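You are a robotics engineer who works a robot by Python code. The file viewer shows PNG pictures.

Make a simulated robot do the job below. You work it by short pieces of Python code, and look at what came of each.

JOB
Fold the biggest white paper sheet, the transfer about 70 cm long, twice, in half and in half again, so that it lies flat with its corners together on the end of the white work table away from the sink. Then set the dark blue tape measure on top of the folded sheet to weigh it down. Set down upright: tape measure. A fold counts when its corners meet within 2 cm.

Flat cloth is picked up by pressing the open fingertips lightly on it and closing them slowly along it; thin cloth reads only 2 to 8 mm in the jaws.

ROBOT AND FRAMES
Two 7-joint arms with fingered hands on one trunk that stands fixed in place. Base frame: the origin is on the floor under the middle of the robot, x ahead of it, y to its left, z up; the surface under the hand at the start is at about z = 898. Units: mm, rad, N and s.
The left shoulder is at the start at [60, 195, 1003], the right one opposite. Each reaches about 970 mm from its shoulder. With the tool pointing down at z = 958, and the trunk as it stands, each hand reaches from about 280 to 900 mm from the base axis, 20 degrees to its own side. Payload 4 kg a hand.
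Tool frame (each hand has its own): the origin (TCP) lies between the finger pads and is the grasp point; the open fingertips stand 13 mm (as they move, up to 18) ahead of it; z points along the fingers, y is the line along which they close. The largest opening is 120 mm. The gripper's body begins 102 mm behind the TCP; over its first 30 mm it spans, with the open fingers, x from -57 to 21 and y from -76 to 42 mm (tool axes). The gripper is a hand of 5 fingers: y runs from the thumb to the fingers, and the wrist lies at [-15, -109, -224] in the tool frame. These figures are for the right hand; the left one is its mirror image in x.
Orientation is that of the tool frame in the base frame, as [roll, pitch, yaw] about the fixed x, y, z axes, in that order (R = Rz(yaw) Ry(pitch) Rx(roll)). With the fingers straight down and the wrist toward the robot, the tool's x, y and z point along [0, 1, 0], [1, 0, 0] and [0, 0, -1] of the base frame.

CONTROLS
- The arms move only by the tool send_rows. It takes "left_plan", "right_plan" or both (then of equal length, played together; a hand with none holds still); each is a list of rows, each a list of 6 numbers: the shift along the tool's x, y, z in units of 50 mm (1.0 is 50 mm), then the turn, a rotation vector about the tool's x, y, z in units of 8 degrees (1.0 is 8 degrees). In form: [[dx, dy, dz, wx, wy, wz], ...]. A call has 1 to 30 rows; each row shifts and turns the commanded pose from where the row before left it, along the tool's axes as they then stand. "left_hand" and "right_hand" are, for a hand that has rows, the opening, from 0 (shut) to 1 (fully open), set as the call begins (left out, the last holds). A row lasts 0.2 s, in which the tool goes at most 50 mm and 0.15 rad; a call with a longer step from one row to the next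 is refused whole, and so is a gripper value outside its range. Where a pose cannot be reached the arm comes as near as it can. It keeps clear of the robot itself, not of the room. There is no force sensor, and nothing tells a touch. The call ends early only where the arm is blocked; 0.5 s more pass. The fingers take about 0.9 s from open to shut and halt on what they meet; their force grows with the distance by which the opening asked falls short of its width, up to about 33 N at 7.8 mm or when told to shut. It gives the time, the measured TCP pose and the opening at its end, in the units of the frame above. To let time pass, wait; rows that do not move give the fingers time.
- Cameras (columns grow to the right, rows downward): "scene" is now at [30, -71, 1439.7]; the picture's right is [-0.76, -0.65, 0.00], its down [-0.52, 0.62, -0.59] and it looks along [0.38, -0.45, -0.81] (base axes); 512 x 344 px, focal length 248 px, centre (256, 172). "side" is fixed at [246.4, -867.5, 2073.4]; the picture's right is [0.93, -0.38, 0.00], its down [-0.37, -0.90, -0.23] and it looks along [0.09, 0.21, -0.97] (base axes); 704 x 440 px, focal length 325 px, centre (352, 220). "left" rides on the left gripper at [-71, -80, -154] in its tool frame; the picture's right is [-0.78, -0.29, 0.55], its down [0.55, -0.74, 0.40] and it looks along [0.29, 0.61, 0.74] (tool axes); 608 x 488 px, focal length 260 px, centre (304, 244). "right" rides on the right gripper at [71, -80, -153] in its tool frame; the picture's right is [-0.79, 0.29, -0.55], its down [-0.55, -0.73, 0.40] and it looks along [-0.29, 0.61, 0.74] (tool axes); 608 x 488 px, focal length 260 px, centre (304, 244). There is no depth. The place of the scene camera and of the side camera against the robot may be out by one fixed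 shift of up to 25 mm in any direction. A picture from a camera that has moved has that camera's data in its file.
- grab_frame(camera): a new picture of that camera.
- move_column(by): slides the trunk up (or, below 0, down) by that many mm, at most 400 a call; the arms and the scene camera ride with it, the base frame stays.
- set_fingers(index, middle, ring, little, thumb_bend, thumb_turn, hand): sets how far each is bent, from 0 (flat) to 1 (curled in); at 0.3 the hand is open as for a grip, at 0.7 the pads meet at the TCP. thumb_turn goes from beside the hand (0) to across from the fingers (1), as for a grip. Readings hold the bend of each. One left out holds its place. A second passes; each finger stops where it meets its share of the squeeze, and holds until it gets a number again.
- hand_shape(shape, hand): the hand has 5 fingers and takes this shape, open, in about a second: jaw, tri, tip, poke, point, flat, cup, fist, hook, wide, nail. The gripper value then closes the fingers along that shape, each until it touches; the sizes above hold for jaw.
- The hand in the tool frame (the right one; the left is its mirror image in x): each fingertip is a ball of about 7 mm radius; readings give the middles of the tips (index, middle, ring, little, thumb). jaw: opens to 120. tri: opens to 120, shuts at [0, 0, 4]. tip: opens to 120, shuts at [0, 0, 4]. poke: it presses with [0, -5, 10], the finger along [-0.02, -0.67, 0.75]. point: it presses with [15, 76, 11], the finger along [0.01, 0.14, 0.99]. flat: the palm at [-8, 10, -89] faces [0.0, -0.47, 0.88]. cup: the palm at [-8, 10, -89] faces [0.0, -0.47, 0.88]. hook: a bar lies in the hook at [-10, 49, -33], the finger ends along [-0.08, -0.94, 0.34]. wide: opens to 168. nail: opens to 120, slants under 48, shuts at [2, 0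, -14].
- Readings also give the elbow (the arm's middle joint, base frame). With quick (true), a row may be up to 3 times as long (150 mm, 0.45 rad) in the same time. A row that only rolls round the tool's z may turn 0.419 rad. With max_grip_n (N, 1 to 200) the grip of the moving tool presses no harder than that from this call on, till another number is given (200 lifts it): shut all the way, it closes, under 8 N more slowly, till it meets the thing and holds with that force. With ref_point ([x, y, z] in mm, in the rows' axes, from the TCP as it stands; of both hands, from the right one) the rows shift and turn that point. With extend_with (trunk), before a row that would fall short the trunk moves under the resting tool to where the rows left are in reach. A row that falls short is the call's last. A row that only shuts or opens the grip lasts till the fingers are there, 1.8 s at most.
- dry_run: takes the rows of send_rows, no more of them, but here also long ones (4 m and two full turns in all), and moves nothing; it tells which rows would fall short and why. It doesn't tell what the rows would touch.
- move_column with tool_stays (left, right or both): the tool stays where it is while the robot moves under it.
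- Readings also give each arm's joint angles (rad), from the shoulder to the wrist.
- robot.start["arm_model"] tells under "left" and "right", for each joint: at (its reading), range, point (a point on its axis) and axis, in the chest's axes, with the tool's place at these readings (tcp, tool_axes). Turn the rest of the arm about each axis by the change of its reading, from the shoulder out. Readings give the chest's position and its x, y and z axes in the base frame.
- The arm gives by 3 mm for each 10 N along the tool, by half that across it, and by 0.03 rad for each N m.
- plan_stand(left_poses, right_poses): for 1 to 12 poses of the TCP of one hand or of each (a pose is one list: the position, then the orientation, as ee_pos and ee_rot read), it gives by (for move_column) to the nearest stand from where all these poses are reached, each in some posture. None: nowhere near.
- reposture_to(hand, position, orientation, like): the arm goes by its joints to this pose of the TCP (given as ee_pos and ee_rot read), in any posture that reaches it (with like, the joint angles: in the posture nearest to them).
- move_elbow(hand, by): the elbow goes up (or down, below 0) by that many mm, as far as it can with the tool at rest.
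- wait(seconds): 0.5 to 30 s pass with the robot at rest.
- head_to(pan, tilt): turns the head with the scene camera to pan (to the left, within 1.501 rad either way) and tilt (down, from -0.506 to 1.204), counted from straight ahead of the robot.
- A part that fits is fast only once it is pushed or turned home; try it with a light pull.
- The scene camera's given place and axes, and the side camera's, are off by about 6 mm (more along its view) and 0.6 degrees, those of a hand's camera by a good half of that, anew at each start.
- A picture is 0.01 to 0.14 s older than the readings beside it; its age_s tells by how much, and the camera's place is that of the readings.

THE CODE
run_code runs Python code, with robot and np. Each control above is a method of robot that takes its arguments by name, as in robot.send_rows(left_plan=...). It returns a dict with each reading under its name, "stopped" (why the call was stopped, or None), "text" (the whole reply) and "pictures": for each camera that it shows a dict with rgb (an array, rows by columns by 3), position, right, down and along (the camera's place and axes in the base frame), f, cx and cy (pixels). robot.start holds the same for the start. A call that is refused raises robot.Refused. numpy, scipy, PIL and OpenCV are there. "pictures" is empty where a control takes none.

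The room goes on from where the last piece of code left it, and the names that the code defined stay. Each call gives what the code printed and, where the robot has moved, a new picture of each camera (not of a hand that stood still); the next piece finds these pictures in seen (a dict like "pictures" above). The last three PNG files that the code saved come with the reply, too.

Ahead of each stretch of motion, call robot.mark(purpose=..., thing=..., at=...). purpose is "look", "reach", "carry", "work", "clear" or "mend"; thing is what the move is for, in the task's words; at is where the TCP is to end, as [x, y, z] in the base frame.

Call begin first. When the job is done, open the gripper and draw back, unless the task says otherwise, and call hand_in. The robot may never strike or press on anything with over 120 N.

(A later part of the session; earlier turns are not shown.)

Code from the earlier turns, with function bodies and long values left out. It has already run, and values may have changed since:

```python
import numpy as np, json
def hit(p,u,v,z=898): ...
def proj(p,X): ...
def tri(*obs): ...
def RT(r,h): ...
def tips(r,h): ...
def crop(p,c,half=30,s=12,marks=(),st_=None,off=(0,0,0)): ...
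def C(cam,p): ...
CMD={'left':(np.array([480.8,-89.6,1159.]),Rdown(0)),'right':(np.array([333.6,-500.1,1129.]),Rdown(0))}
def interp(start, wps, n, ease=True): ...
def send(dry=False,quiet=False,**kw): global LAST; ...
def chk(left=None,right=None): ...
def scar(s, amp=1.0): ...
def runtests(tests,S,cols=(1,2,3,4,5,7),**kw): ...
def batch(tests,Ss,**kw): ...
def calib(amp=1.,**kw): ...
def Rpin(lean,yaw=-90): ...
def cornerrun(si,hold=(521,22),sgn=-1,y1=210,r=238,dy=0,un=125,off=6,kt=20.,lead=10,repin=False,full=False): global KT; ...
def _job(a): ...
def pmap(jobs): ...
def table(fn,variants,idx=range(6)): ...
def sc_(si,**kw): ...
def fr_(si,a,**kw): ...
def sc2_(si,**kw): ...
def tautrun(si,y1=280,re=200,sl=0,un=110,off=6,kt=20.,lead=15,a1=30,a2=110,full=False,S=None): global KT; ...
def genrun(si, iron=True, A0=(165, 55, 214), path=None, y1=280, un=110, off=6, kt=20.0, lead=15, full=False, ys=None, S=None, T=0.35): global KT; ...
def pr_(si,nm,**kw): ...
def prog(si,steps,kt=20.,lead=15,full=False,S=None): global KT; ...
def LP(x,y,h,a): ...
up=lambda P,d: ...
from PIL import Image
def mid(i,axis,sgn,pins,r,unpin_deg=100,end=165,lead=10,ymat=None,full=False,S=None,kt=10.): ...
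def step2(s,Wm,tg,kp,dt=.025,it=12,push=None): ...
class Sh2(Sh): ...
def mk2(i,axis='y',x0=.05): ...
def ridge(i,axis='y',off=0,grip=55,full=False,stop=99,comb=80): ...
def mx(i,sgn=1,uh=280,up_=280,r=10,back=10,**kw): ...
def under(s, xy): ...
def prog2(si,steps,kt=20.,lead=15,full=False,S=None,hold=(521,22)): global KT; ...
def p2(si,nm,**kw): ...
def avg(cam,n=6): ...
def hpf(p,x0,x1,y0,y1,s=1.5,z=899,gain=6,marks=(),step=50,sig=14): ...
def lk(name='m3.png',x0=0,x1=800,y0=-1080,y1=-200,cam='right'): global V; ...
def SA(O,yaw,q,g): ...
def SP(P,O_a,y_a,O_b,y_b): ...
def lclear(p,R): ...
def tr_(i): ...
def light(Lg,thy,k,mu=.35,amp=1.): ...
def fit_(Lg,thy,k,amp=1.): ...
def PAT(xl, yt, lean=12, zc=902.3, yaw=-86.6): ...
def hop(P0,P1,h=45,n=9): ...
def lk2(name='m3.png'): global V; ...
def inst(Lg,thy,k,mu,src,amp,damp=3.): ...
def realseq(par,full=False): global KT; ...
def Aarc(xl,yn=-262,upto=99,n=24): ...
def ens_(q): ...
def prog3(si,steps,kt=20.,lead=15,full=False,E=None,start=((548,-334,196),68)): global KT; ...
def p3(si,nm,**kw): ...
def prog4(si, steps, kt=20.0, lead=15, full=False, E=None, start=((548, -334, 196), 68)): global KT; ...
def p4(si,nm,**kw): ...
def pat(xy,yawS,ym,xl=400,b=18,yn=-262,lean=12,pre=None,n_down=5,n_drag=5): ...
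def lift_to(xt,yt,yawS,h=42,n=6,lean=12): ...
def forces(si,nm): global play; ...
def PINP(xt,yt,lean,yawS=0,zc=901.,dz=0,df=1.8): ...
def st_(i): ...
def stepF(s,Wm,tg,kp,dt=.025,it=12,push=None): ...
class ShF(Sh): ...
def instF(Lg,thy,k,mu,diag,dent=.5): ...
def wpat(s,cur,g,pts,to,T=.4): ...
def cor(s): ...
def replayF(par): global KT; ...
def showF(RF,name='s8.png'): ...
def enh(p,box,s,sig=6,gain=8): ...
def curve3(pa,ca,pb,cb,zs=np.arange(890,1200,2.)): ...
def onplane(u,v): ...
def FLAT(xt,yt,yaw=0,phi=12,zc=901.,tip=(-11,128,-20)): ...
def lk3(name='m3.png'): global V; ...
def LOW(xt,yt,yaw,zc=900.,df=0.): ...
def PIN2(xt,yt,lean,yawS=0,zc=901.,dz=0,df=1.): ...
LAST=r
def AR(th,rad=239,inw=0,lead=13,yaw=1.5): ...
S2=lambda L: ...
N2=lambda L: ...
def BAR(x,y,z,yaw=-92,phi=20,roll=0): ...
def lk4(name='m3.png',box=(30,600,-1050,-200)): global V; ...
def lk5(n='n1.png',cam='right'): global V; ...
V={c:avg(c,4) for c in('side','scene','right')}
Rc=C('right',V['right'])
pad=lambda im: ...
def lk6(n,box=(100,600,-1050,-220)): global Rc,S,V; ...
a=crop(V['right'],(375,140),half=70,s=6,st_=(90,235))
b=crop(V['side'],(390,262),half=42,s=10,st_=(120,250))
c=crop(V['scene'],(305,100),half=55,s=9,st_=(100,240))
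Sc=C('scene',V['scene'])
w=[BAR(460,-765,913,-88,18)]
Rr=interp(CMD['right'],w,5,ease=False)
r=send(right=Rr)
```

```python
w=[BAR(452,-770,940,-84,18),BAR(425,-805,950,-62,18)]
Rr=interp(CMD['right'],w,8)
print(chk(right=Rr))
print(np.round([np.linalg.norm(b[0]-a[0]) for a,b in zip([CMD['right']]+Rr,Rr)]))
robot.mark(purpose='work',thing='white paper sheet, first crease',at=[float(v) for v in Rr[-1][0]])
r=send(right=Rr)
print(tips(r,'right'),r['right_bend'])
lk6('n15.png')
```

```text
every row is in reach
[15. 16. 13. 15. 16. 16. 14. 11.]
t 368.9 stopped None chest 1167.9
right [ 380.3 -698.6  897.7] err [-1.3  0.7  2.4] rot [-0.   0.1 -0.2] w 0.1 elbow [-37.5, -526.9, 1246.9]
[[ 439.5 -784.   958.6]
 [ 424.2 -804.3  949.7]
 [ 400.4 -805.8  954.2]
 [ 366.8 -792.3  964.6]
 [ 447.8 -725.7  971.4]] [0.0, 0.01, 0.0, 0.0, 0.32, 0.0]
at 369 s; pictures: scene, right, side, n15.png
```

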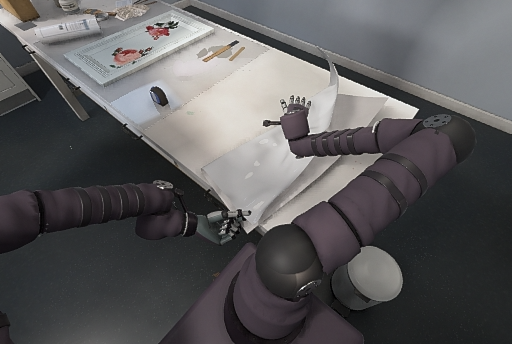

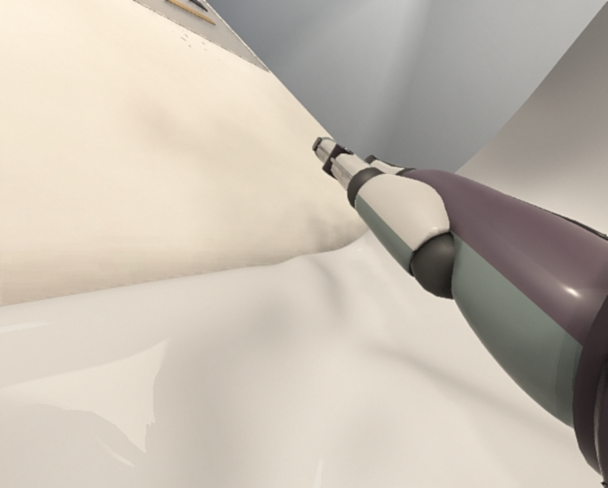

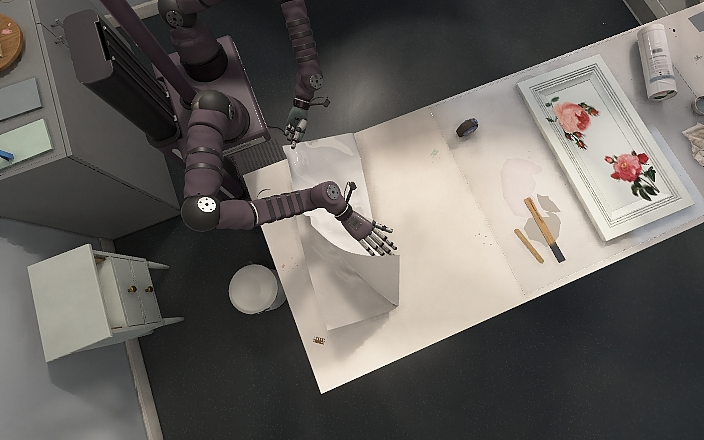

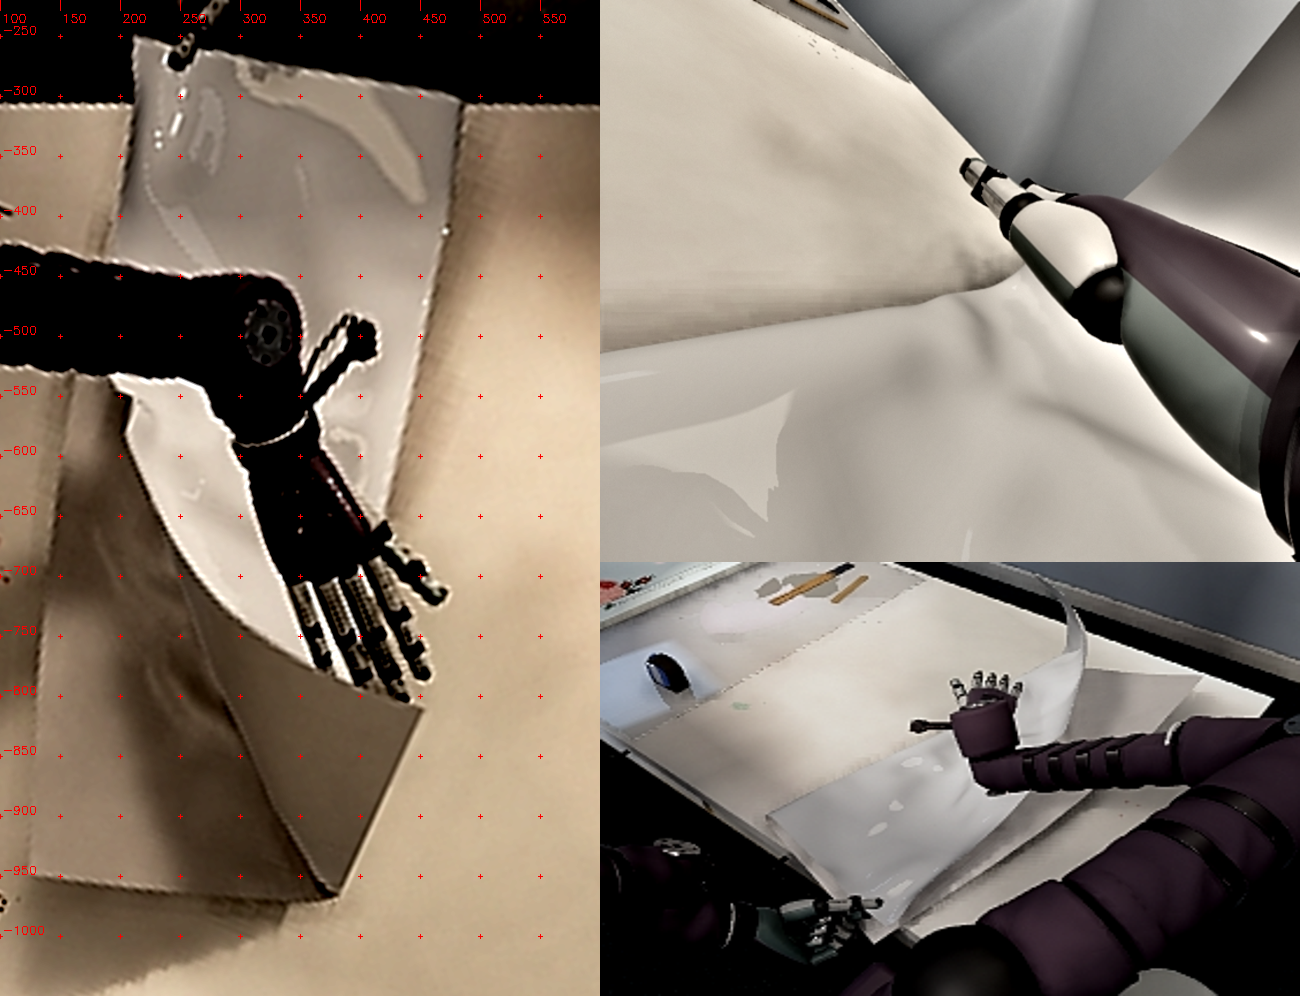

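```python
V={c:avg(c,4) for c in('side','scene','right')};S=C('side',V['side']);Sc=C('scene',V['scene']);Rc=C('right',V['right'])
a=crop(V['scene'],(320,100),half=75,s=6,st_=(90,240))
b=crop(V['side'],(362,285),half=50,s=9,st_=(100,250))
Image.fromarray(np.hstack([a,b])).save('n16.png')
c=crop(V['scene'],(255,175),half=65,s=8,st_=(60,230));Image.fromarray(c).save('n17.png')
```

```text
at 369 s; pictures: n16.png, n17.png
```

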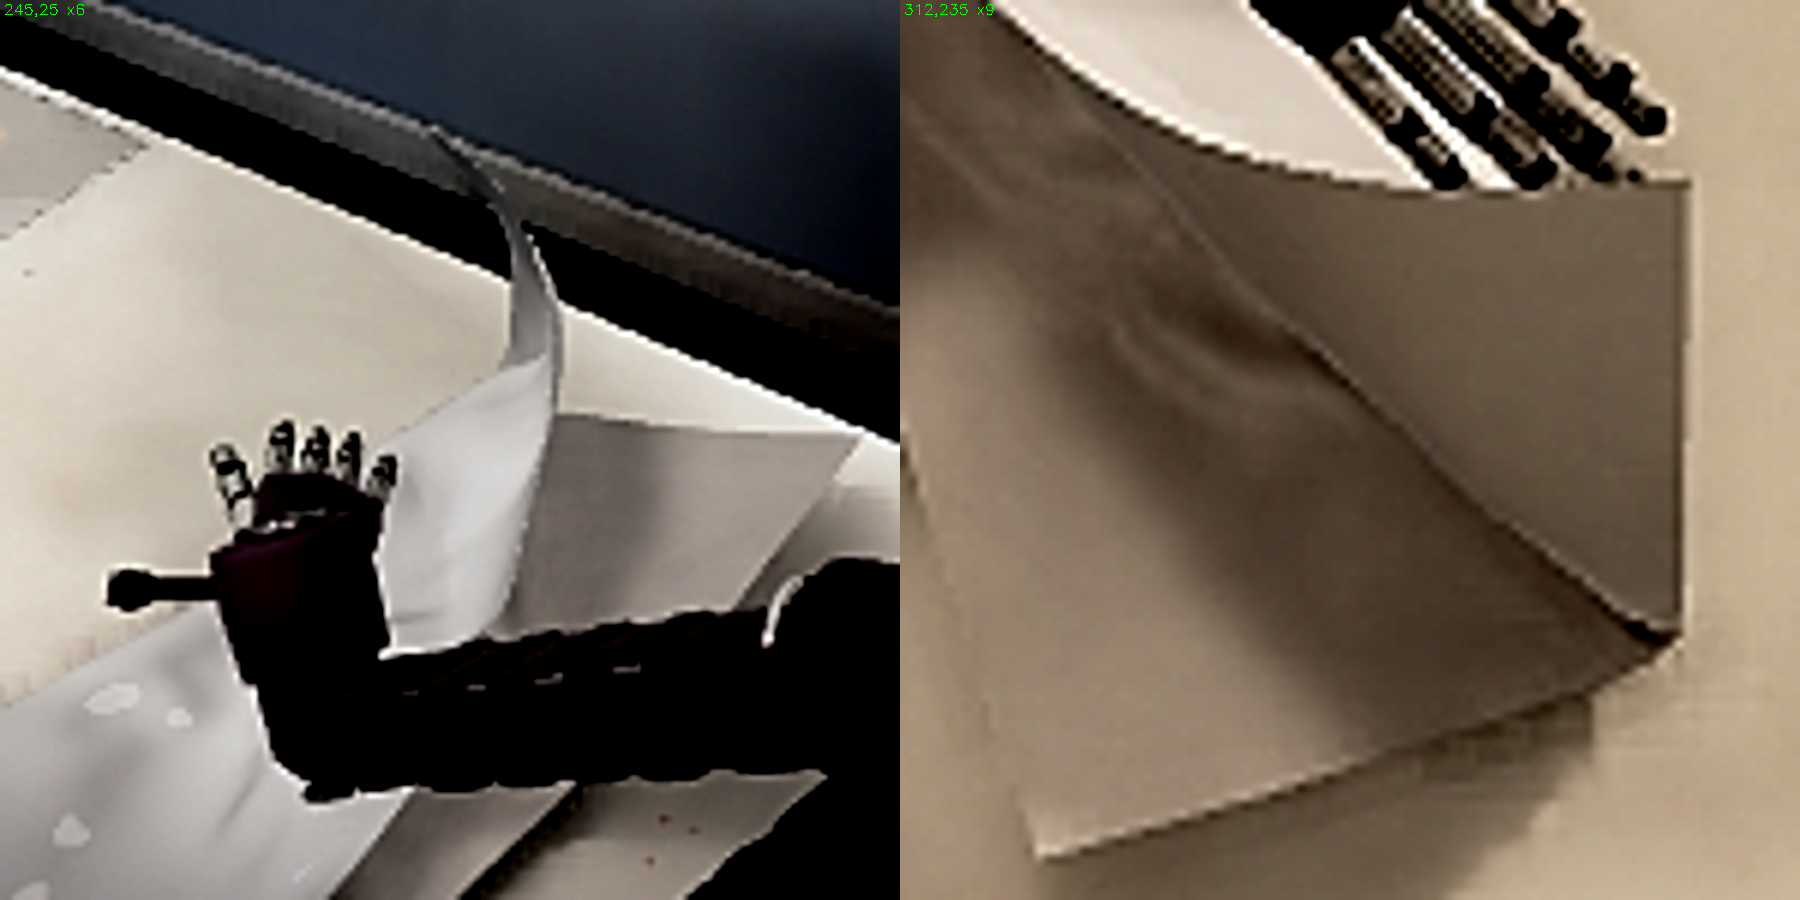

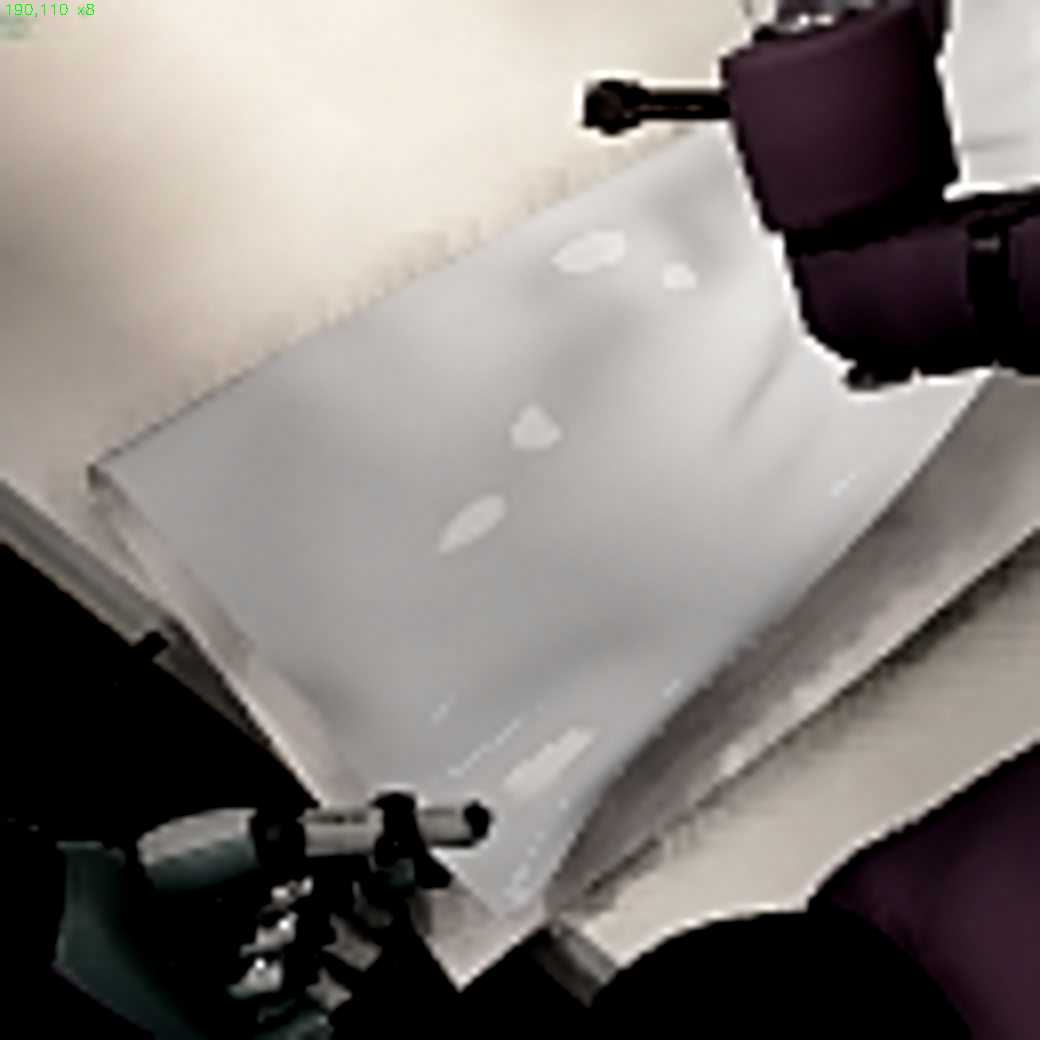

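```python
sc=lambda u,v:(Sc,245+u/6,25+v/6);sd=lambda u,v:(S,312+(u-900)/9,235+v/9)
Cc=tri(sc(860,437),sd(1038,858));Dd=tri(sc(425,125),sd(1690,182));Ff=tri(sc(505,365),sd(1680,635))
for n,x in(('C',Cc),('D',Dd),('F',Ff)):print(n,x)
print(np.linalg.norm(Cc[0]-Ff[0]),np.linalg.norm(Dd[0]-Ff[0]))
print('B',hit(Sc,190+460/8,110+990/8,899),'N',tri((Sc,190+90/8,110+470/8),(S,*proj(S,[487,-302,899]))))
for u,v in((345,450),(395,432),(440,405),(480,380),(505,365)):print([hit(Sc,245+u/6,25+v/6,z) for z in(905,925)])
```

```text
C (array([ 135.3, -939.4, 1014.6]), [array([0.3, 0.1]), array([ 0.3, -0.2])])
D (array([ 405.1, -823.1, 1162.1]), [array([-0.8, -0.3]), array([-0.8,  0.7])])
F (array([ 375.3, -962.5,  944.5]), [array([-0., -0.]), array([-0.,  0.])])
251.07310519311898 260.12494028334845
B [ 221.1 -258.8  899. ] N (array([ 478.3, -319.2,  932.1]), [array([-0.6, -0.2]), array([-0.3,  0.4])])
[array([ 433.5, -858. ,  905. ]), array([ 421.4, -834.9,  925. ])]
[array([ 417.1, -897.8,  905. ]), array([ 405.5, -873.5,  925. ])]
[array([ 408.7, -945.1,  905. ]), array([ 397.4, -919.5,  925. ])]
[array([ 401.6, -989.6,  905. ]), array([ 390.5, -962.7,  925. ])]
[array([  396.7, -1017.4,   905. ]), array([ 385.8, -989.7,  925. ])]
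at 369 s; pictures: none, as the robot has not moved
```

```python
w=[BAR(415,-808,980,-64,18),BAR(385,-830,975,-68,18),BAR(378,-845,935,-70,18),BAR(381,-858,912,-70,18)]
Rr=interp(CMD['right'],w,11)
print(chk(right=Rr))
print(np.round([np.linalg.norm(b[0]-a[0]) for a,b in zip([CMD['right']]+Rr,Rr)]))
robot.mark(purpose='work',thing='white paper sheet, first crease',at=[float(v) for v in Rr[-1][0]])
r=send(right=Rr)
print(tips(r,'right'),r['right_bend'])
lk6('n18.png',(50,550,-1050,-220))
```

```text
right hand would fall short: row 11 (row 11: joint 5 at its end (1 is at the shoulder); short by 8.0 mm and 0.0 rad; another posture of the arm reaches the last pose; with extend_with the robot looks for a place from which the rows are in reach)
[11. 12.  8. 12. 17. 10. 16. 16. 12. 10.  8.]
t 372.8 stopped None chest 1165.8
right [ 351.8 -741.5  865. ] err [-0.9  5.8  7.7] rot [-0.  -0.1 -0.3] w 0.1 elbow [-39.1, -528.4, 1216.2]
[[ 398.8 -834.2  925.9]
 [ 381.8 -854.1  924.8]
 [ 357.2 -850.9  927.1]
 [ 326.  -832.3  930.5]
 [ 415.2 -777.5  938.5]] [0.0, 0.0, 0.0, 0.0, 0.32, 0.0]
at 374 s; pictures: scene, right, side, n18.png
```

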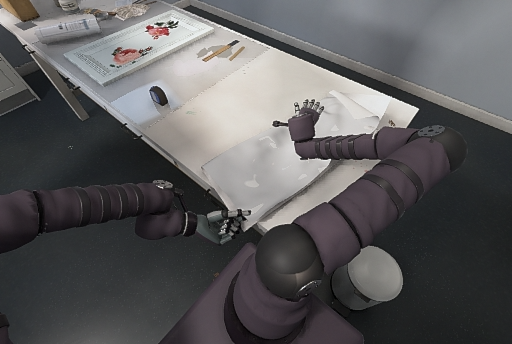

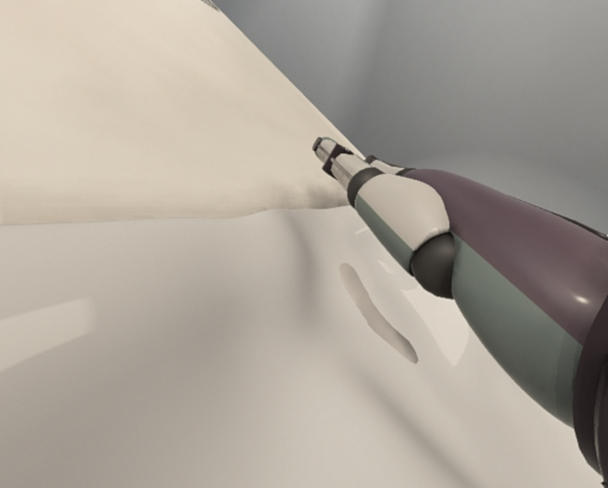

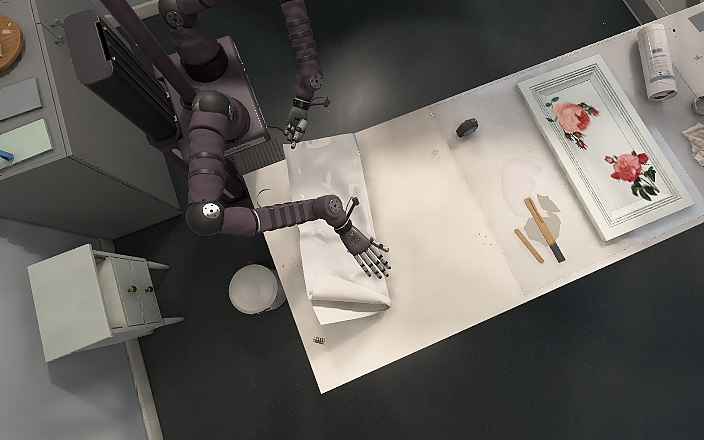

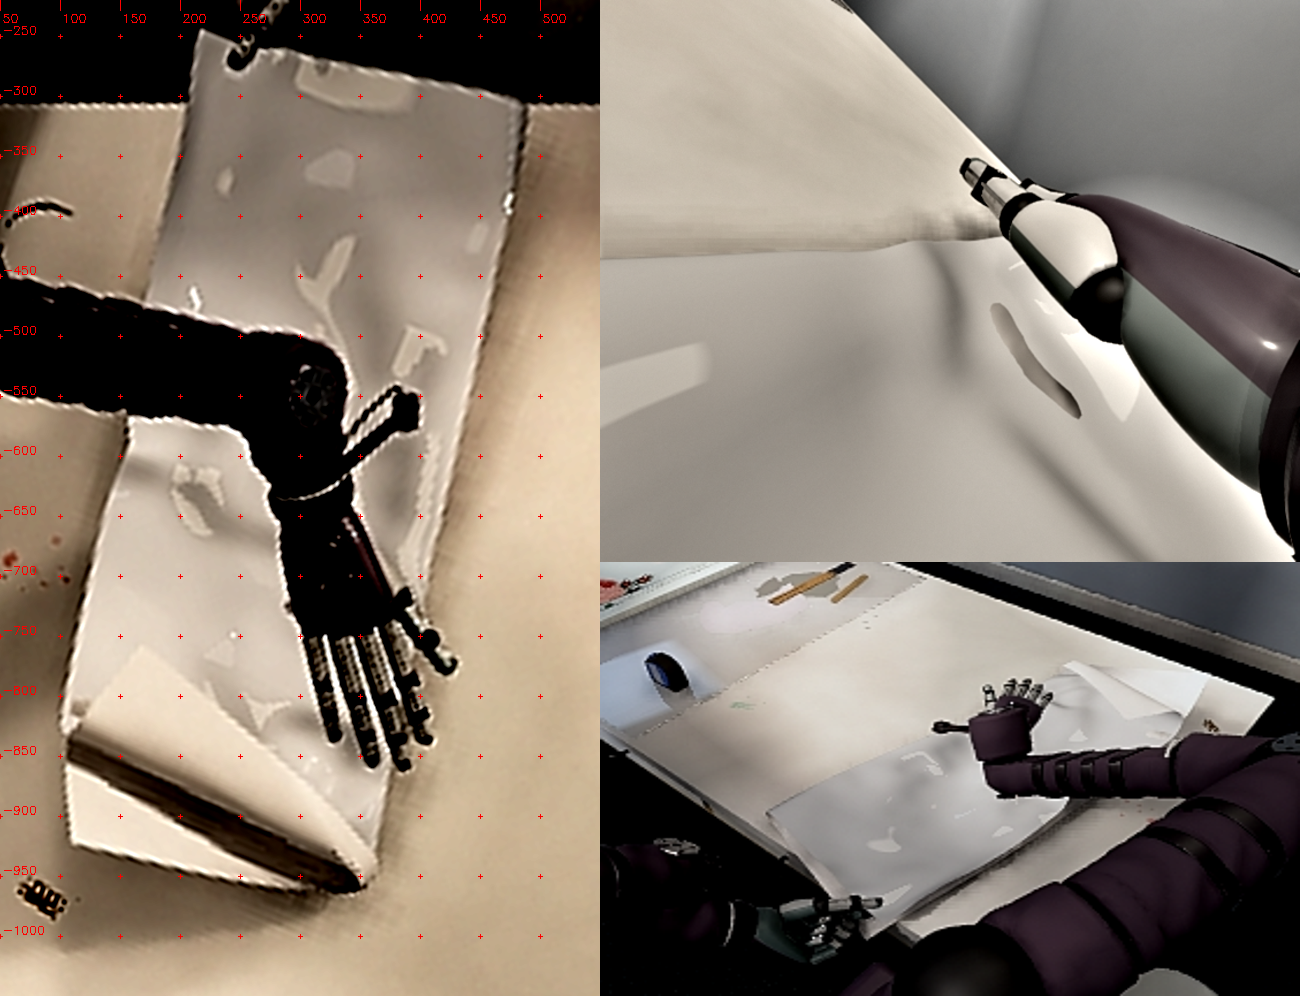

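```python
V={c:avg(c,5) for c in('side','scene')};S=C('side',V['side']);Sc=C('scene',V['scene'])
a=crop(V['scene'],(357,105),half=45,s=10,st_=(130,250))
b=crop(V['side'],(348,290),half=50,s=9,st_=(110,255))
Image.fromarray(np.hstack([a,b])).save('n19.png')
```

```text
at 374 s; pictures: n19.png
```

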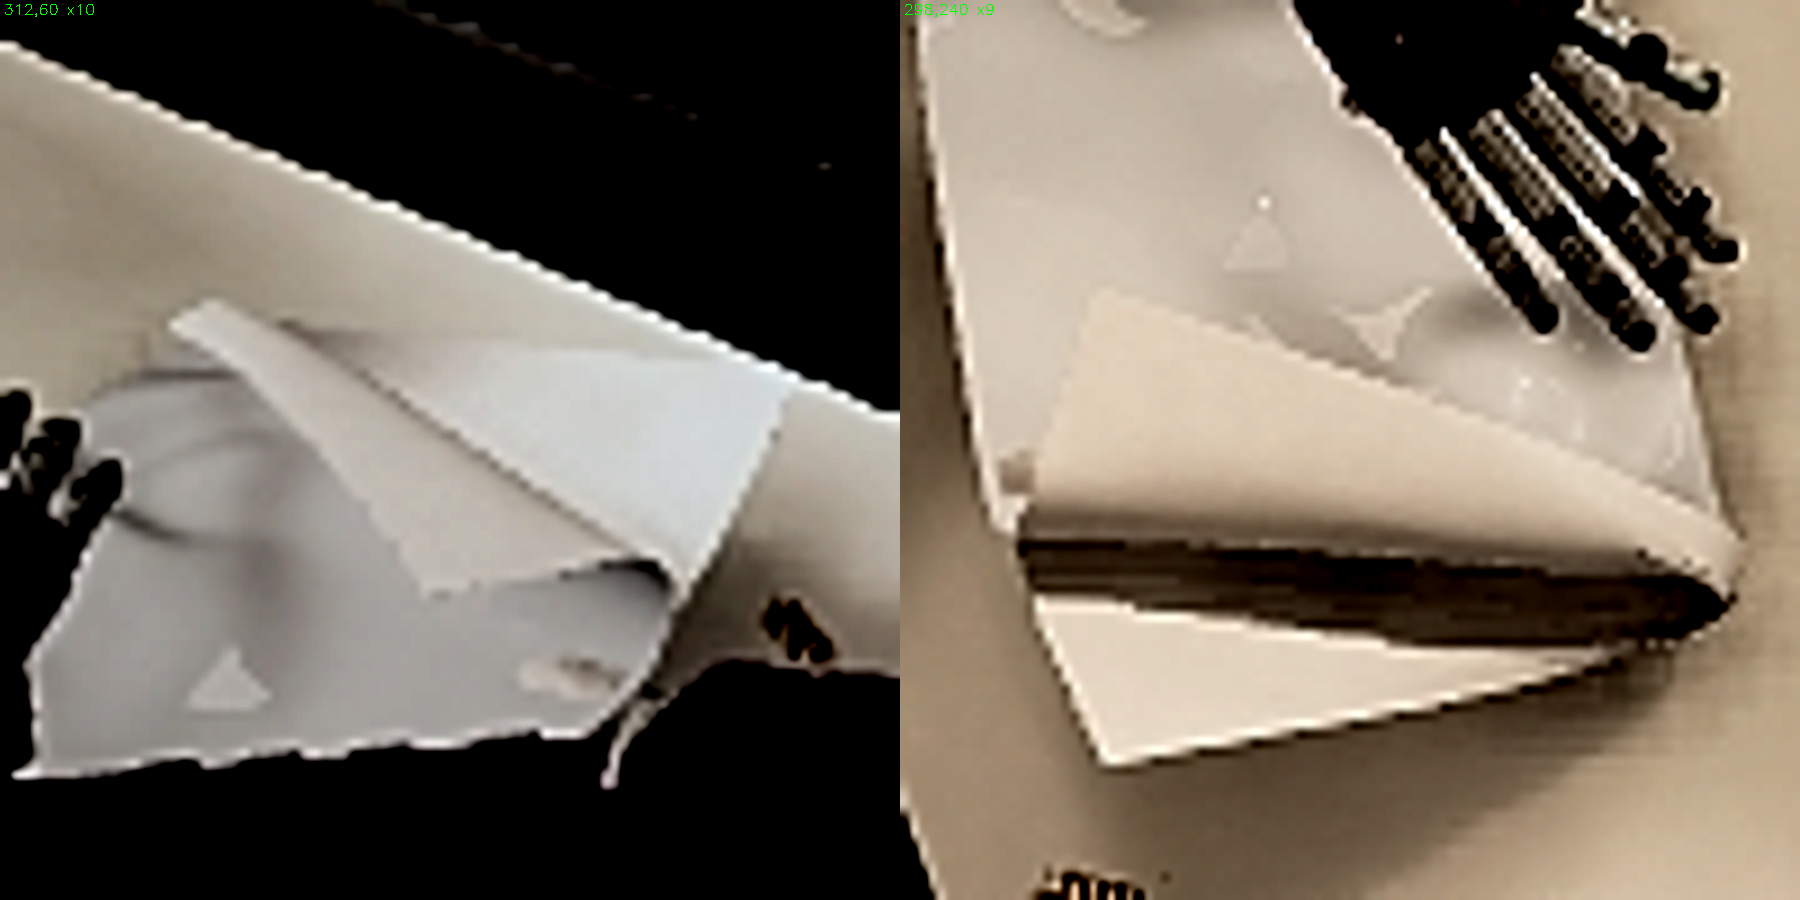

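```python
sc=lambda u,v:(Sc,312+u/10,60+v/10);sd=lambda u,v:(S,298+(u-900)/9,240+v/9)
for n,a,b in(('D',(425,595),(1100,290)),('bendtop',(640,560),(1022,520)),('bendout',(678,590),(1025,590)),('C',(795,385),(1108,768)),('F',(168,325),(1742,550)),('F2',(205,300),(1725,605))):print(n,tri(sc(*a),sd(*b)))
print(LAST['right_joint angles'])
```

```text
D (array([ 178.1, -765.9, 1005.8]), [array([0.1, 0. ]), array([ 0.1, -0.1])])
bendtop (array([ 126.8, -829.3, 1006.2]), [array([1. , 0.2]), array([ 0.9, -0.6])])
bendout (array([ 115.3, -851.9,  983.9]), [array([0.6, 0.1]), array([ 0.5, -0.4])])
C (array([ 123.2, -918.1, 1028.6]), [array([-0.1, -0. ]), array([-0.1,  0.1])])
F (array([ 360.8, -941.5,  927.8]), [array([-0.1, -0. ]), array([-0.1,  0.1])])
F2 (array([ 349.4, -955.6,  936.4]), [array([0.8, 0.2]), array([ 0.7, -0.7])])
[2.0, 1.045, 1.089, 2.014, -2.861, 0.986, 2.007]
at 374 s; pictures: none, as the robot has not moved
```

```python
CMD['right']=RT(LAST,'right')
for yaw,phi,roll in((-60,18,0),(-55,18,5),(-60,18,5),(-62,24,5),(-50,18,5),(-70,24,5),(-70,18,0)):
    w=[BAR(378,-870,912,(yaw-70)/2,phi,roll),BAR(383,-920,906,yaw,phi,roll),BAR(388,-965,906,yaw,phi,roll)]
    Rr=interp(CMD['right'],w,12)
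    print(yaw,phi,roll,chk(right=Rr)[:200])
print(robot.start['arm_model']['right'])
```

```text
-60 18 0 right hand would fall short: row 1, 2, 3 (row 1: joint 5 at its end (1 is at the shoulder); short by 5.0 mm and 0.017 rad; another posture of the arm reaches the last pose; with extend_with the robot 
-55 18 5 right hand would fall short: row 2, 3, 4 (row 2: joint 5 at its end (1 is at the shoulder); short by 4.0 mm and 0.035 rad; another posture of the arm reaches the last pose; with extend_with the robot 
-60 18 5 right hand would fall short: row 2, 3, 4 (row 2: joint 5 at its end (1 is at the shoulder); short by 4.0 mm and 0.017 rad; another posture of the arm reaches the last pose; with extend_with the robot 
-62 24 5 right hand would fall short: row 1, 2, 3, 4, 5 (row 1: joint 5 at its end (1 is at the shoulder); short by 4.0 mm and 0.017 rad; another posture of the arm reaches the last pose; with extend_with the 
-50 18 5 right hand would fall short: row 2, 3, 4, 5 (row 2: joint 5 at its end (1 is at the shoulder); short by 4.0 mm and 0.035 rad; another posture of the arm reaches the last pose; with extend_with the rob
-70 24 5 right hand would fall short: row 1, 2, 3, 4 (row 1: joint 5 at its end (1 is at the shoulder); short by 4.0 mm and 0.017 rad; another posture of the arm reaches the last pose; with extend_with the rob
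-70 18 0 every row is in reach
{'at': [0.61436, -0.40474, 0.03142, 1.77413, 0.1302, 1.05872, -0.72065], 'range': [[-2.25147, 2.25147], [-1.46608, 2.05949], [-2.56563, 2.56563], [0.03491, 2.56563], [-2.86234, 2.86234], [-2.00713, 2.00713], [-3.00197, 3.00197]], 'point': [[59.3, -136.8, -155.7], [59.2, -193.7, 0.5], [25.1, -204.3, 100.0], [-25.4, -252.2, 339.6], [61.1, -325.6, 376.2], [223.7, -512.8, 351.5], [265.8, -512.8, 295.6]], 'axis': [[0.0007, 0.342, -0.9397], [0.5763, 0.7678, 0.2799], [-0.3225, -0.1011, 0.9412], [0.5523, 0.7874, 0.2738], [0.818, -0.5752, 0.004], [0.5268, 0.7519, 0.3964], [0.6023, -0.001, -0.7983]], 'slides': [False, False, False, False, False, False, False], 'tcp': [332.4, -498.1, 127.9], 'tool_axes': [[0.0, 1.0, -0.0013], [1.0, 0.0, 0.0005], [0.0005, -0.0013, -1.0]]}
at 374 s; pictures: scene, side
```

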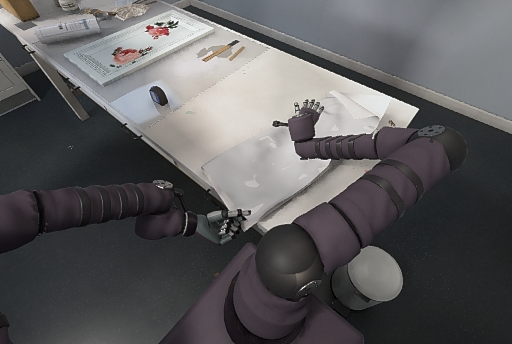

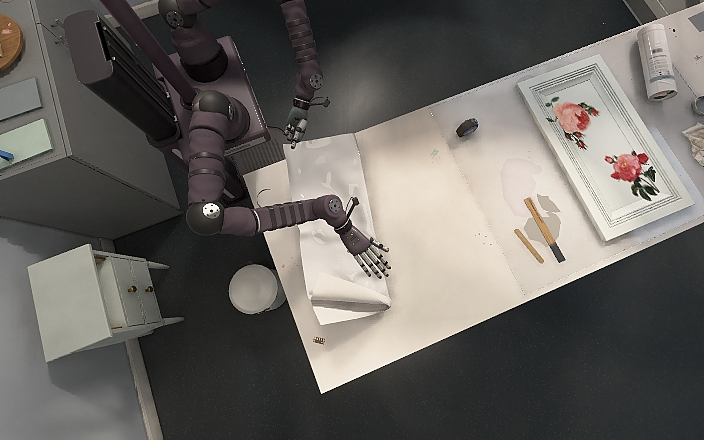

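```python
for yaw,phi,roll in((-78,18,0),(-78,18,5),(-85,18,5),(-75,15,4),(-70,15,4),(-70,18,0)):
    w=[BAR(381,-875,916,(yaw-70)/2,(18+phi)/2,roll/3),BAR(383,-915,907,yaw,phi,roll),BAR(388,-960,906,yaw,phi,roll)]
    Rr=interp(CMD['right'],w,12)
    print(yaw,phi,roll,chk(right=Rr)[:140])
    p,R=w[1];print(np.round(p+np.array(LAST['right_fingertips'])@R.T).tolist())
```

```text
-78 18 0 every row is in reach
[[404.0, -900.0, 913.0], [384.0, -917.0, 912.0], [360.0, -911.0, 914.0], [332.0, -888.0, 918.0], [428.0, -846.0, 926.0]]
-78 18 5 every row is in reach
[[403.0, -900.0, 915.0], [383.0, -917.0, 912.0], [359.0, -911.0, 912.0], [331.0, -888.0, 914.0], [426.0, -847.0, 931.0]]
-85 18 5 every row is in reach
[[405.0, -903.0, 915.0], [383.0, -917.0, 912.0], [360.0, -908.0, 912.0], [335.0, -882.0, 914.0], [434.0, -852.0, 931.0]]
-75 15 4 every row is in reach
[[402.0, -899.0, 915.0], [384.0, -918.0, 912.0], [359.0, -912.0, 913.0], [330.0, -891.0, 916.0], [423.0, -846.0, 933.0]]
-70 15 4 every row is in reach
[[401.0, -898.0, 915.0], [384.0, -917.0, 912.0], [359.0, -914.0, 913.0], [328.0, -896.0, 916.0], [417.0, -842.0, 933.0]]
-70 18 0 every row is in reach
[[401.0, -897.0, 913.0], [384.0, -917.0, 912.0], [360.0, -914.0, 914.0], [328.0, -895.0, 918.0], [418.0, -841.0, 926.0]]
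at 374 s; pictures: scene, side
```

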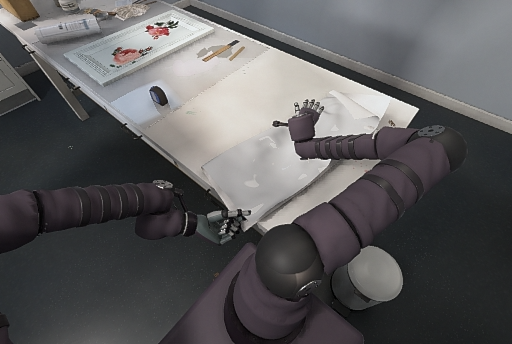

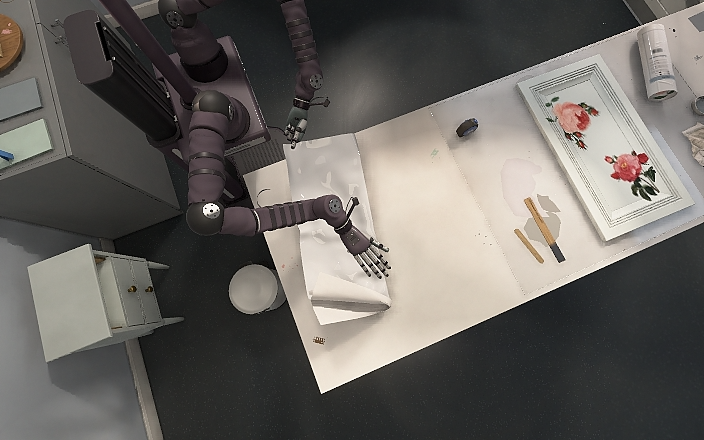

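```python
w=[BAR(381,-875,917,-74,18,2),BAR(385,-915,908,-78,18,5)]
Rr=interp(CMD['right'],w,7,ease=False)
robot.mark(purpose='work',thing='white paper sheet, first crease',at=[float(v) for v in Rr[-1][0]])
r=send(right=Rr)
print(tips(r,'right'),r['right_bend'],r['right_joint angles'])
lk6('n20.png',(50,550,-1050,-220))
```

```text
t 376.4 stopped None chest 1165.8
right [ 375.9 -802.2  855.8] err [-1.1 -1.7  1.3] rot [-0.1 -0.3  0. ] w 0.1 elbow [-10.0, -540.2, 1183.9]
[[ 403.8 -901.7  917.7]
 [ 384.6 -919.8  914.7]
 [ 360.7 -913.5  914. ]
 [ 331.9 -889.4  916.4]
 [ 427.  -848.2  933.2]] [0.0, 0.0, 0.0, 0.0, 0.32, 0.0] [1.883, 1.126, 1.089, 1.782, -2.777, 0.97, 2.037]
at 378 s; pictures: scene, right, side, n20.png
```

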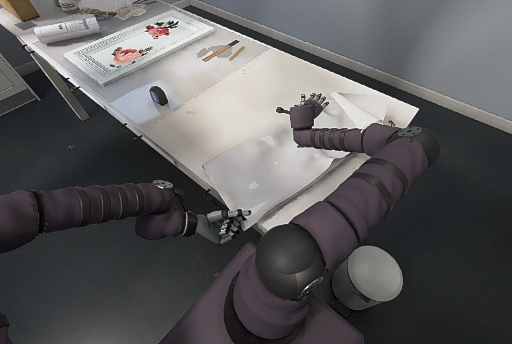

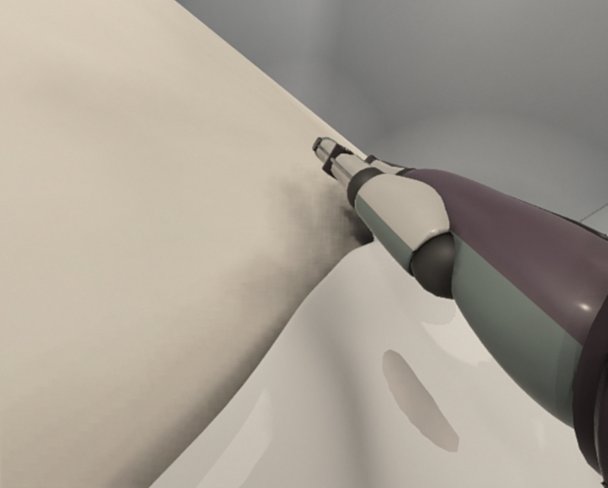

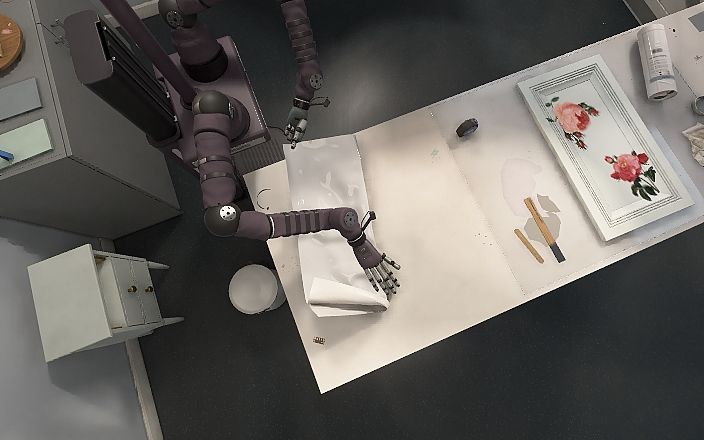

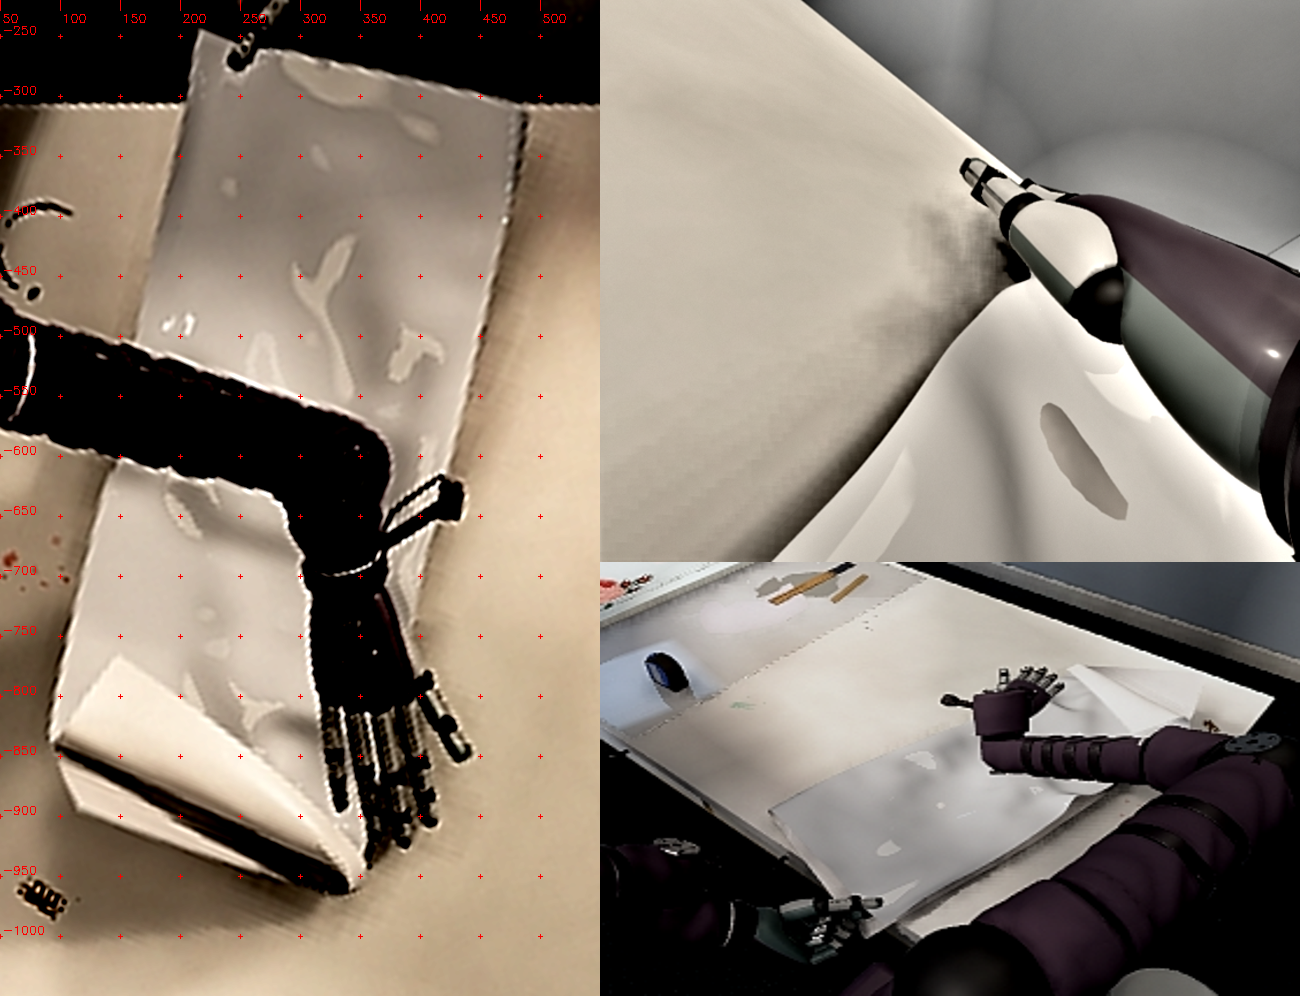

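```python
V={c:avg(c,5) for c in('side','scene')};S=C('side',V['side']);Sc=C('scene',V['scene'])
a=crop(V['scene'],(357,105),half=45,s=10,st_=(130,250))
b=crop(V['side'],(348,290),half=50,s=9,st_=(110,255))
Image.fromarray(np.hstack([a,b])).save('n21.png')
```

```text
at 379 s; pictures: n21.png
```

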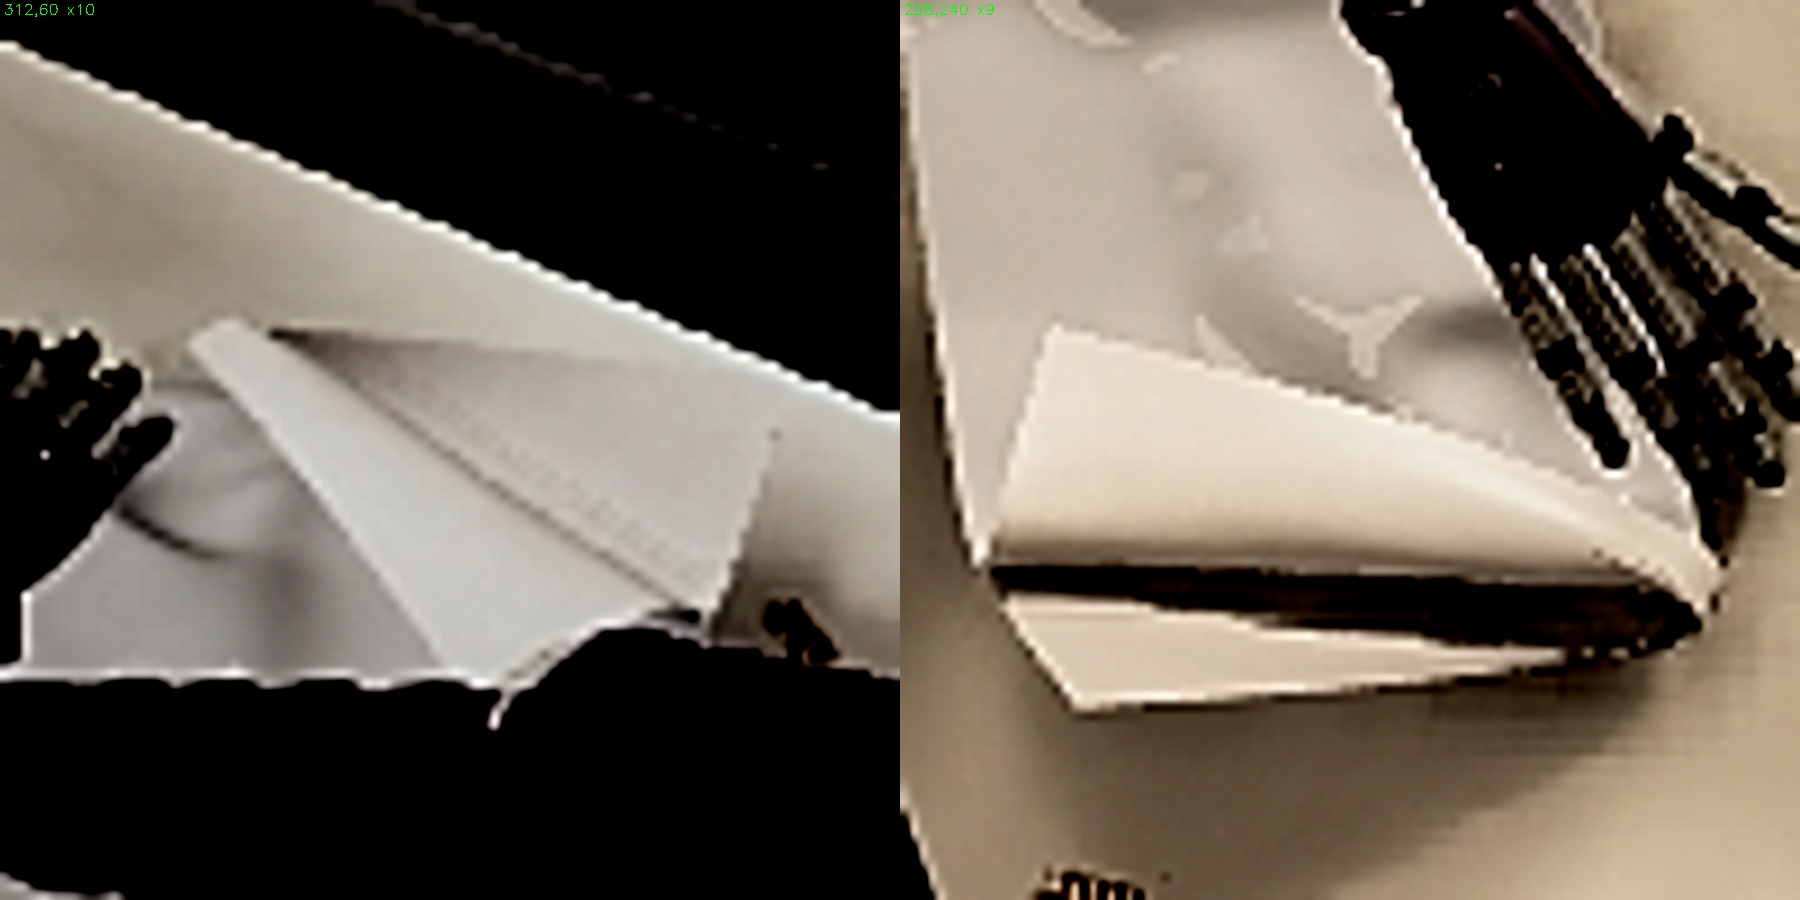

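```python
w=[BAR(380,-895,932,-80,18,4),BAR(348,-850,940,-88,18,2)]
Rr=interp(CMD['right'],w,6)
w2=[BAR(346,-870,912,-88,18,2),BAR(356,-975,908,-88,18,2)]
print(chk(right=Rr+interp(Rr[-1],w2,12)))
robot.mark(purpose='mend',thing='white paper sheet, dog-ear at the far corner',at=[float(v) for v in Rr[-1][0]])
r=send(right=Rr)
print(tips(r,'right'),r['right_bend'],r['right_joint angles'])
lk6('n22.png',(50,550,-1050,-220))
```

```text
every row is in reach
t 381.2 stopped None chest 1165.5
right [ 356.2 -736.3  887.8] err [-1.  -0.4  2.1] rot [-0.3  0.2 -0. ] w 0.1 elbow [-4.5, -538.6, 1213.7]
[[ 369.5 -838.8  949.7]
 [ 347.3 -853.4  947.7]
 [ 324.5 -842.5  947.6]
 [ 300.4 -814.6  953.8]
 [ 402.1 -790.1  963.5]] [0.0, 0.0, 0.0, 0.0, 0.32, 0.0] [1.892, 1.04, 1.136, 2.039, -2.644, 1.321, 2.145]
at 382 s; pictures: scene, right, side, n22.png
```

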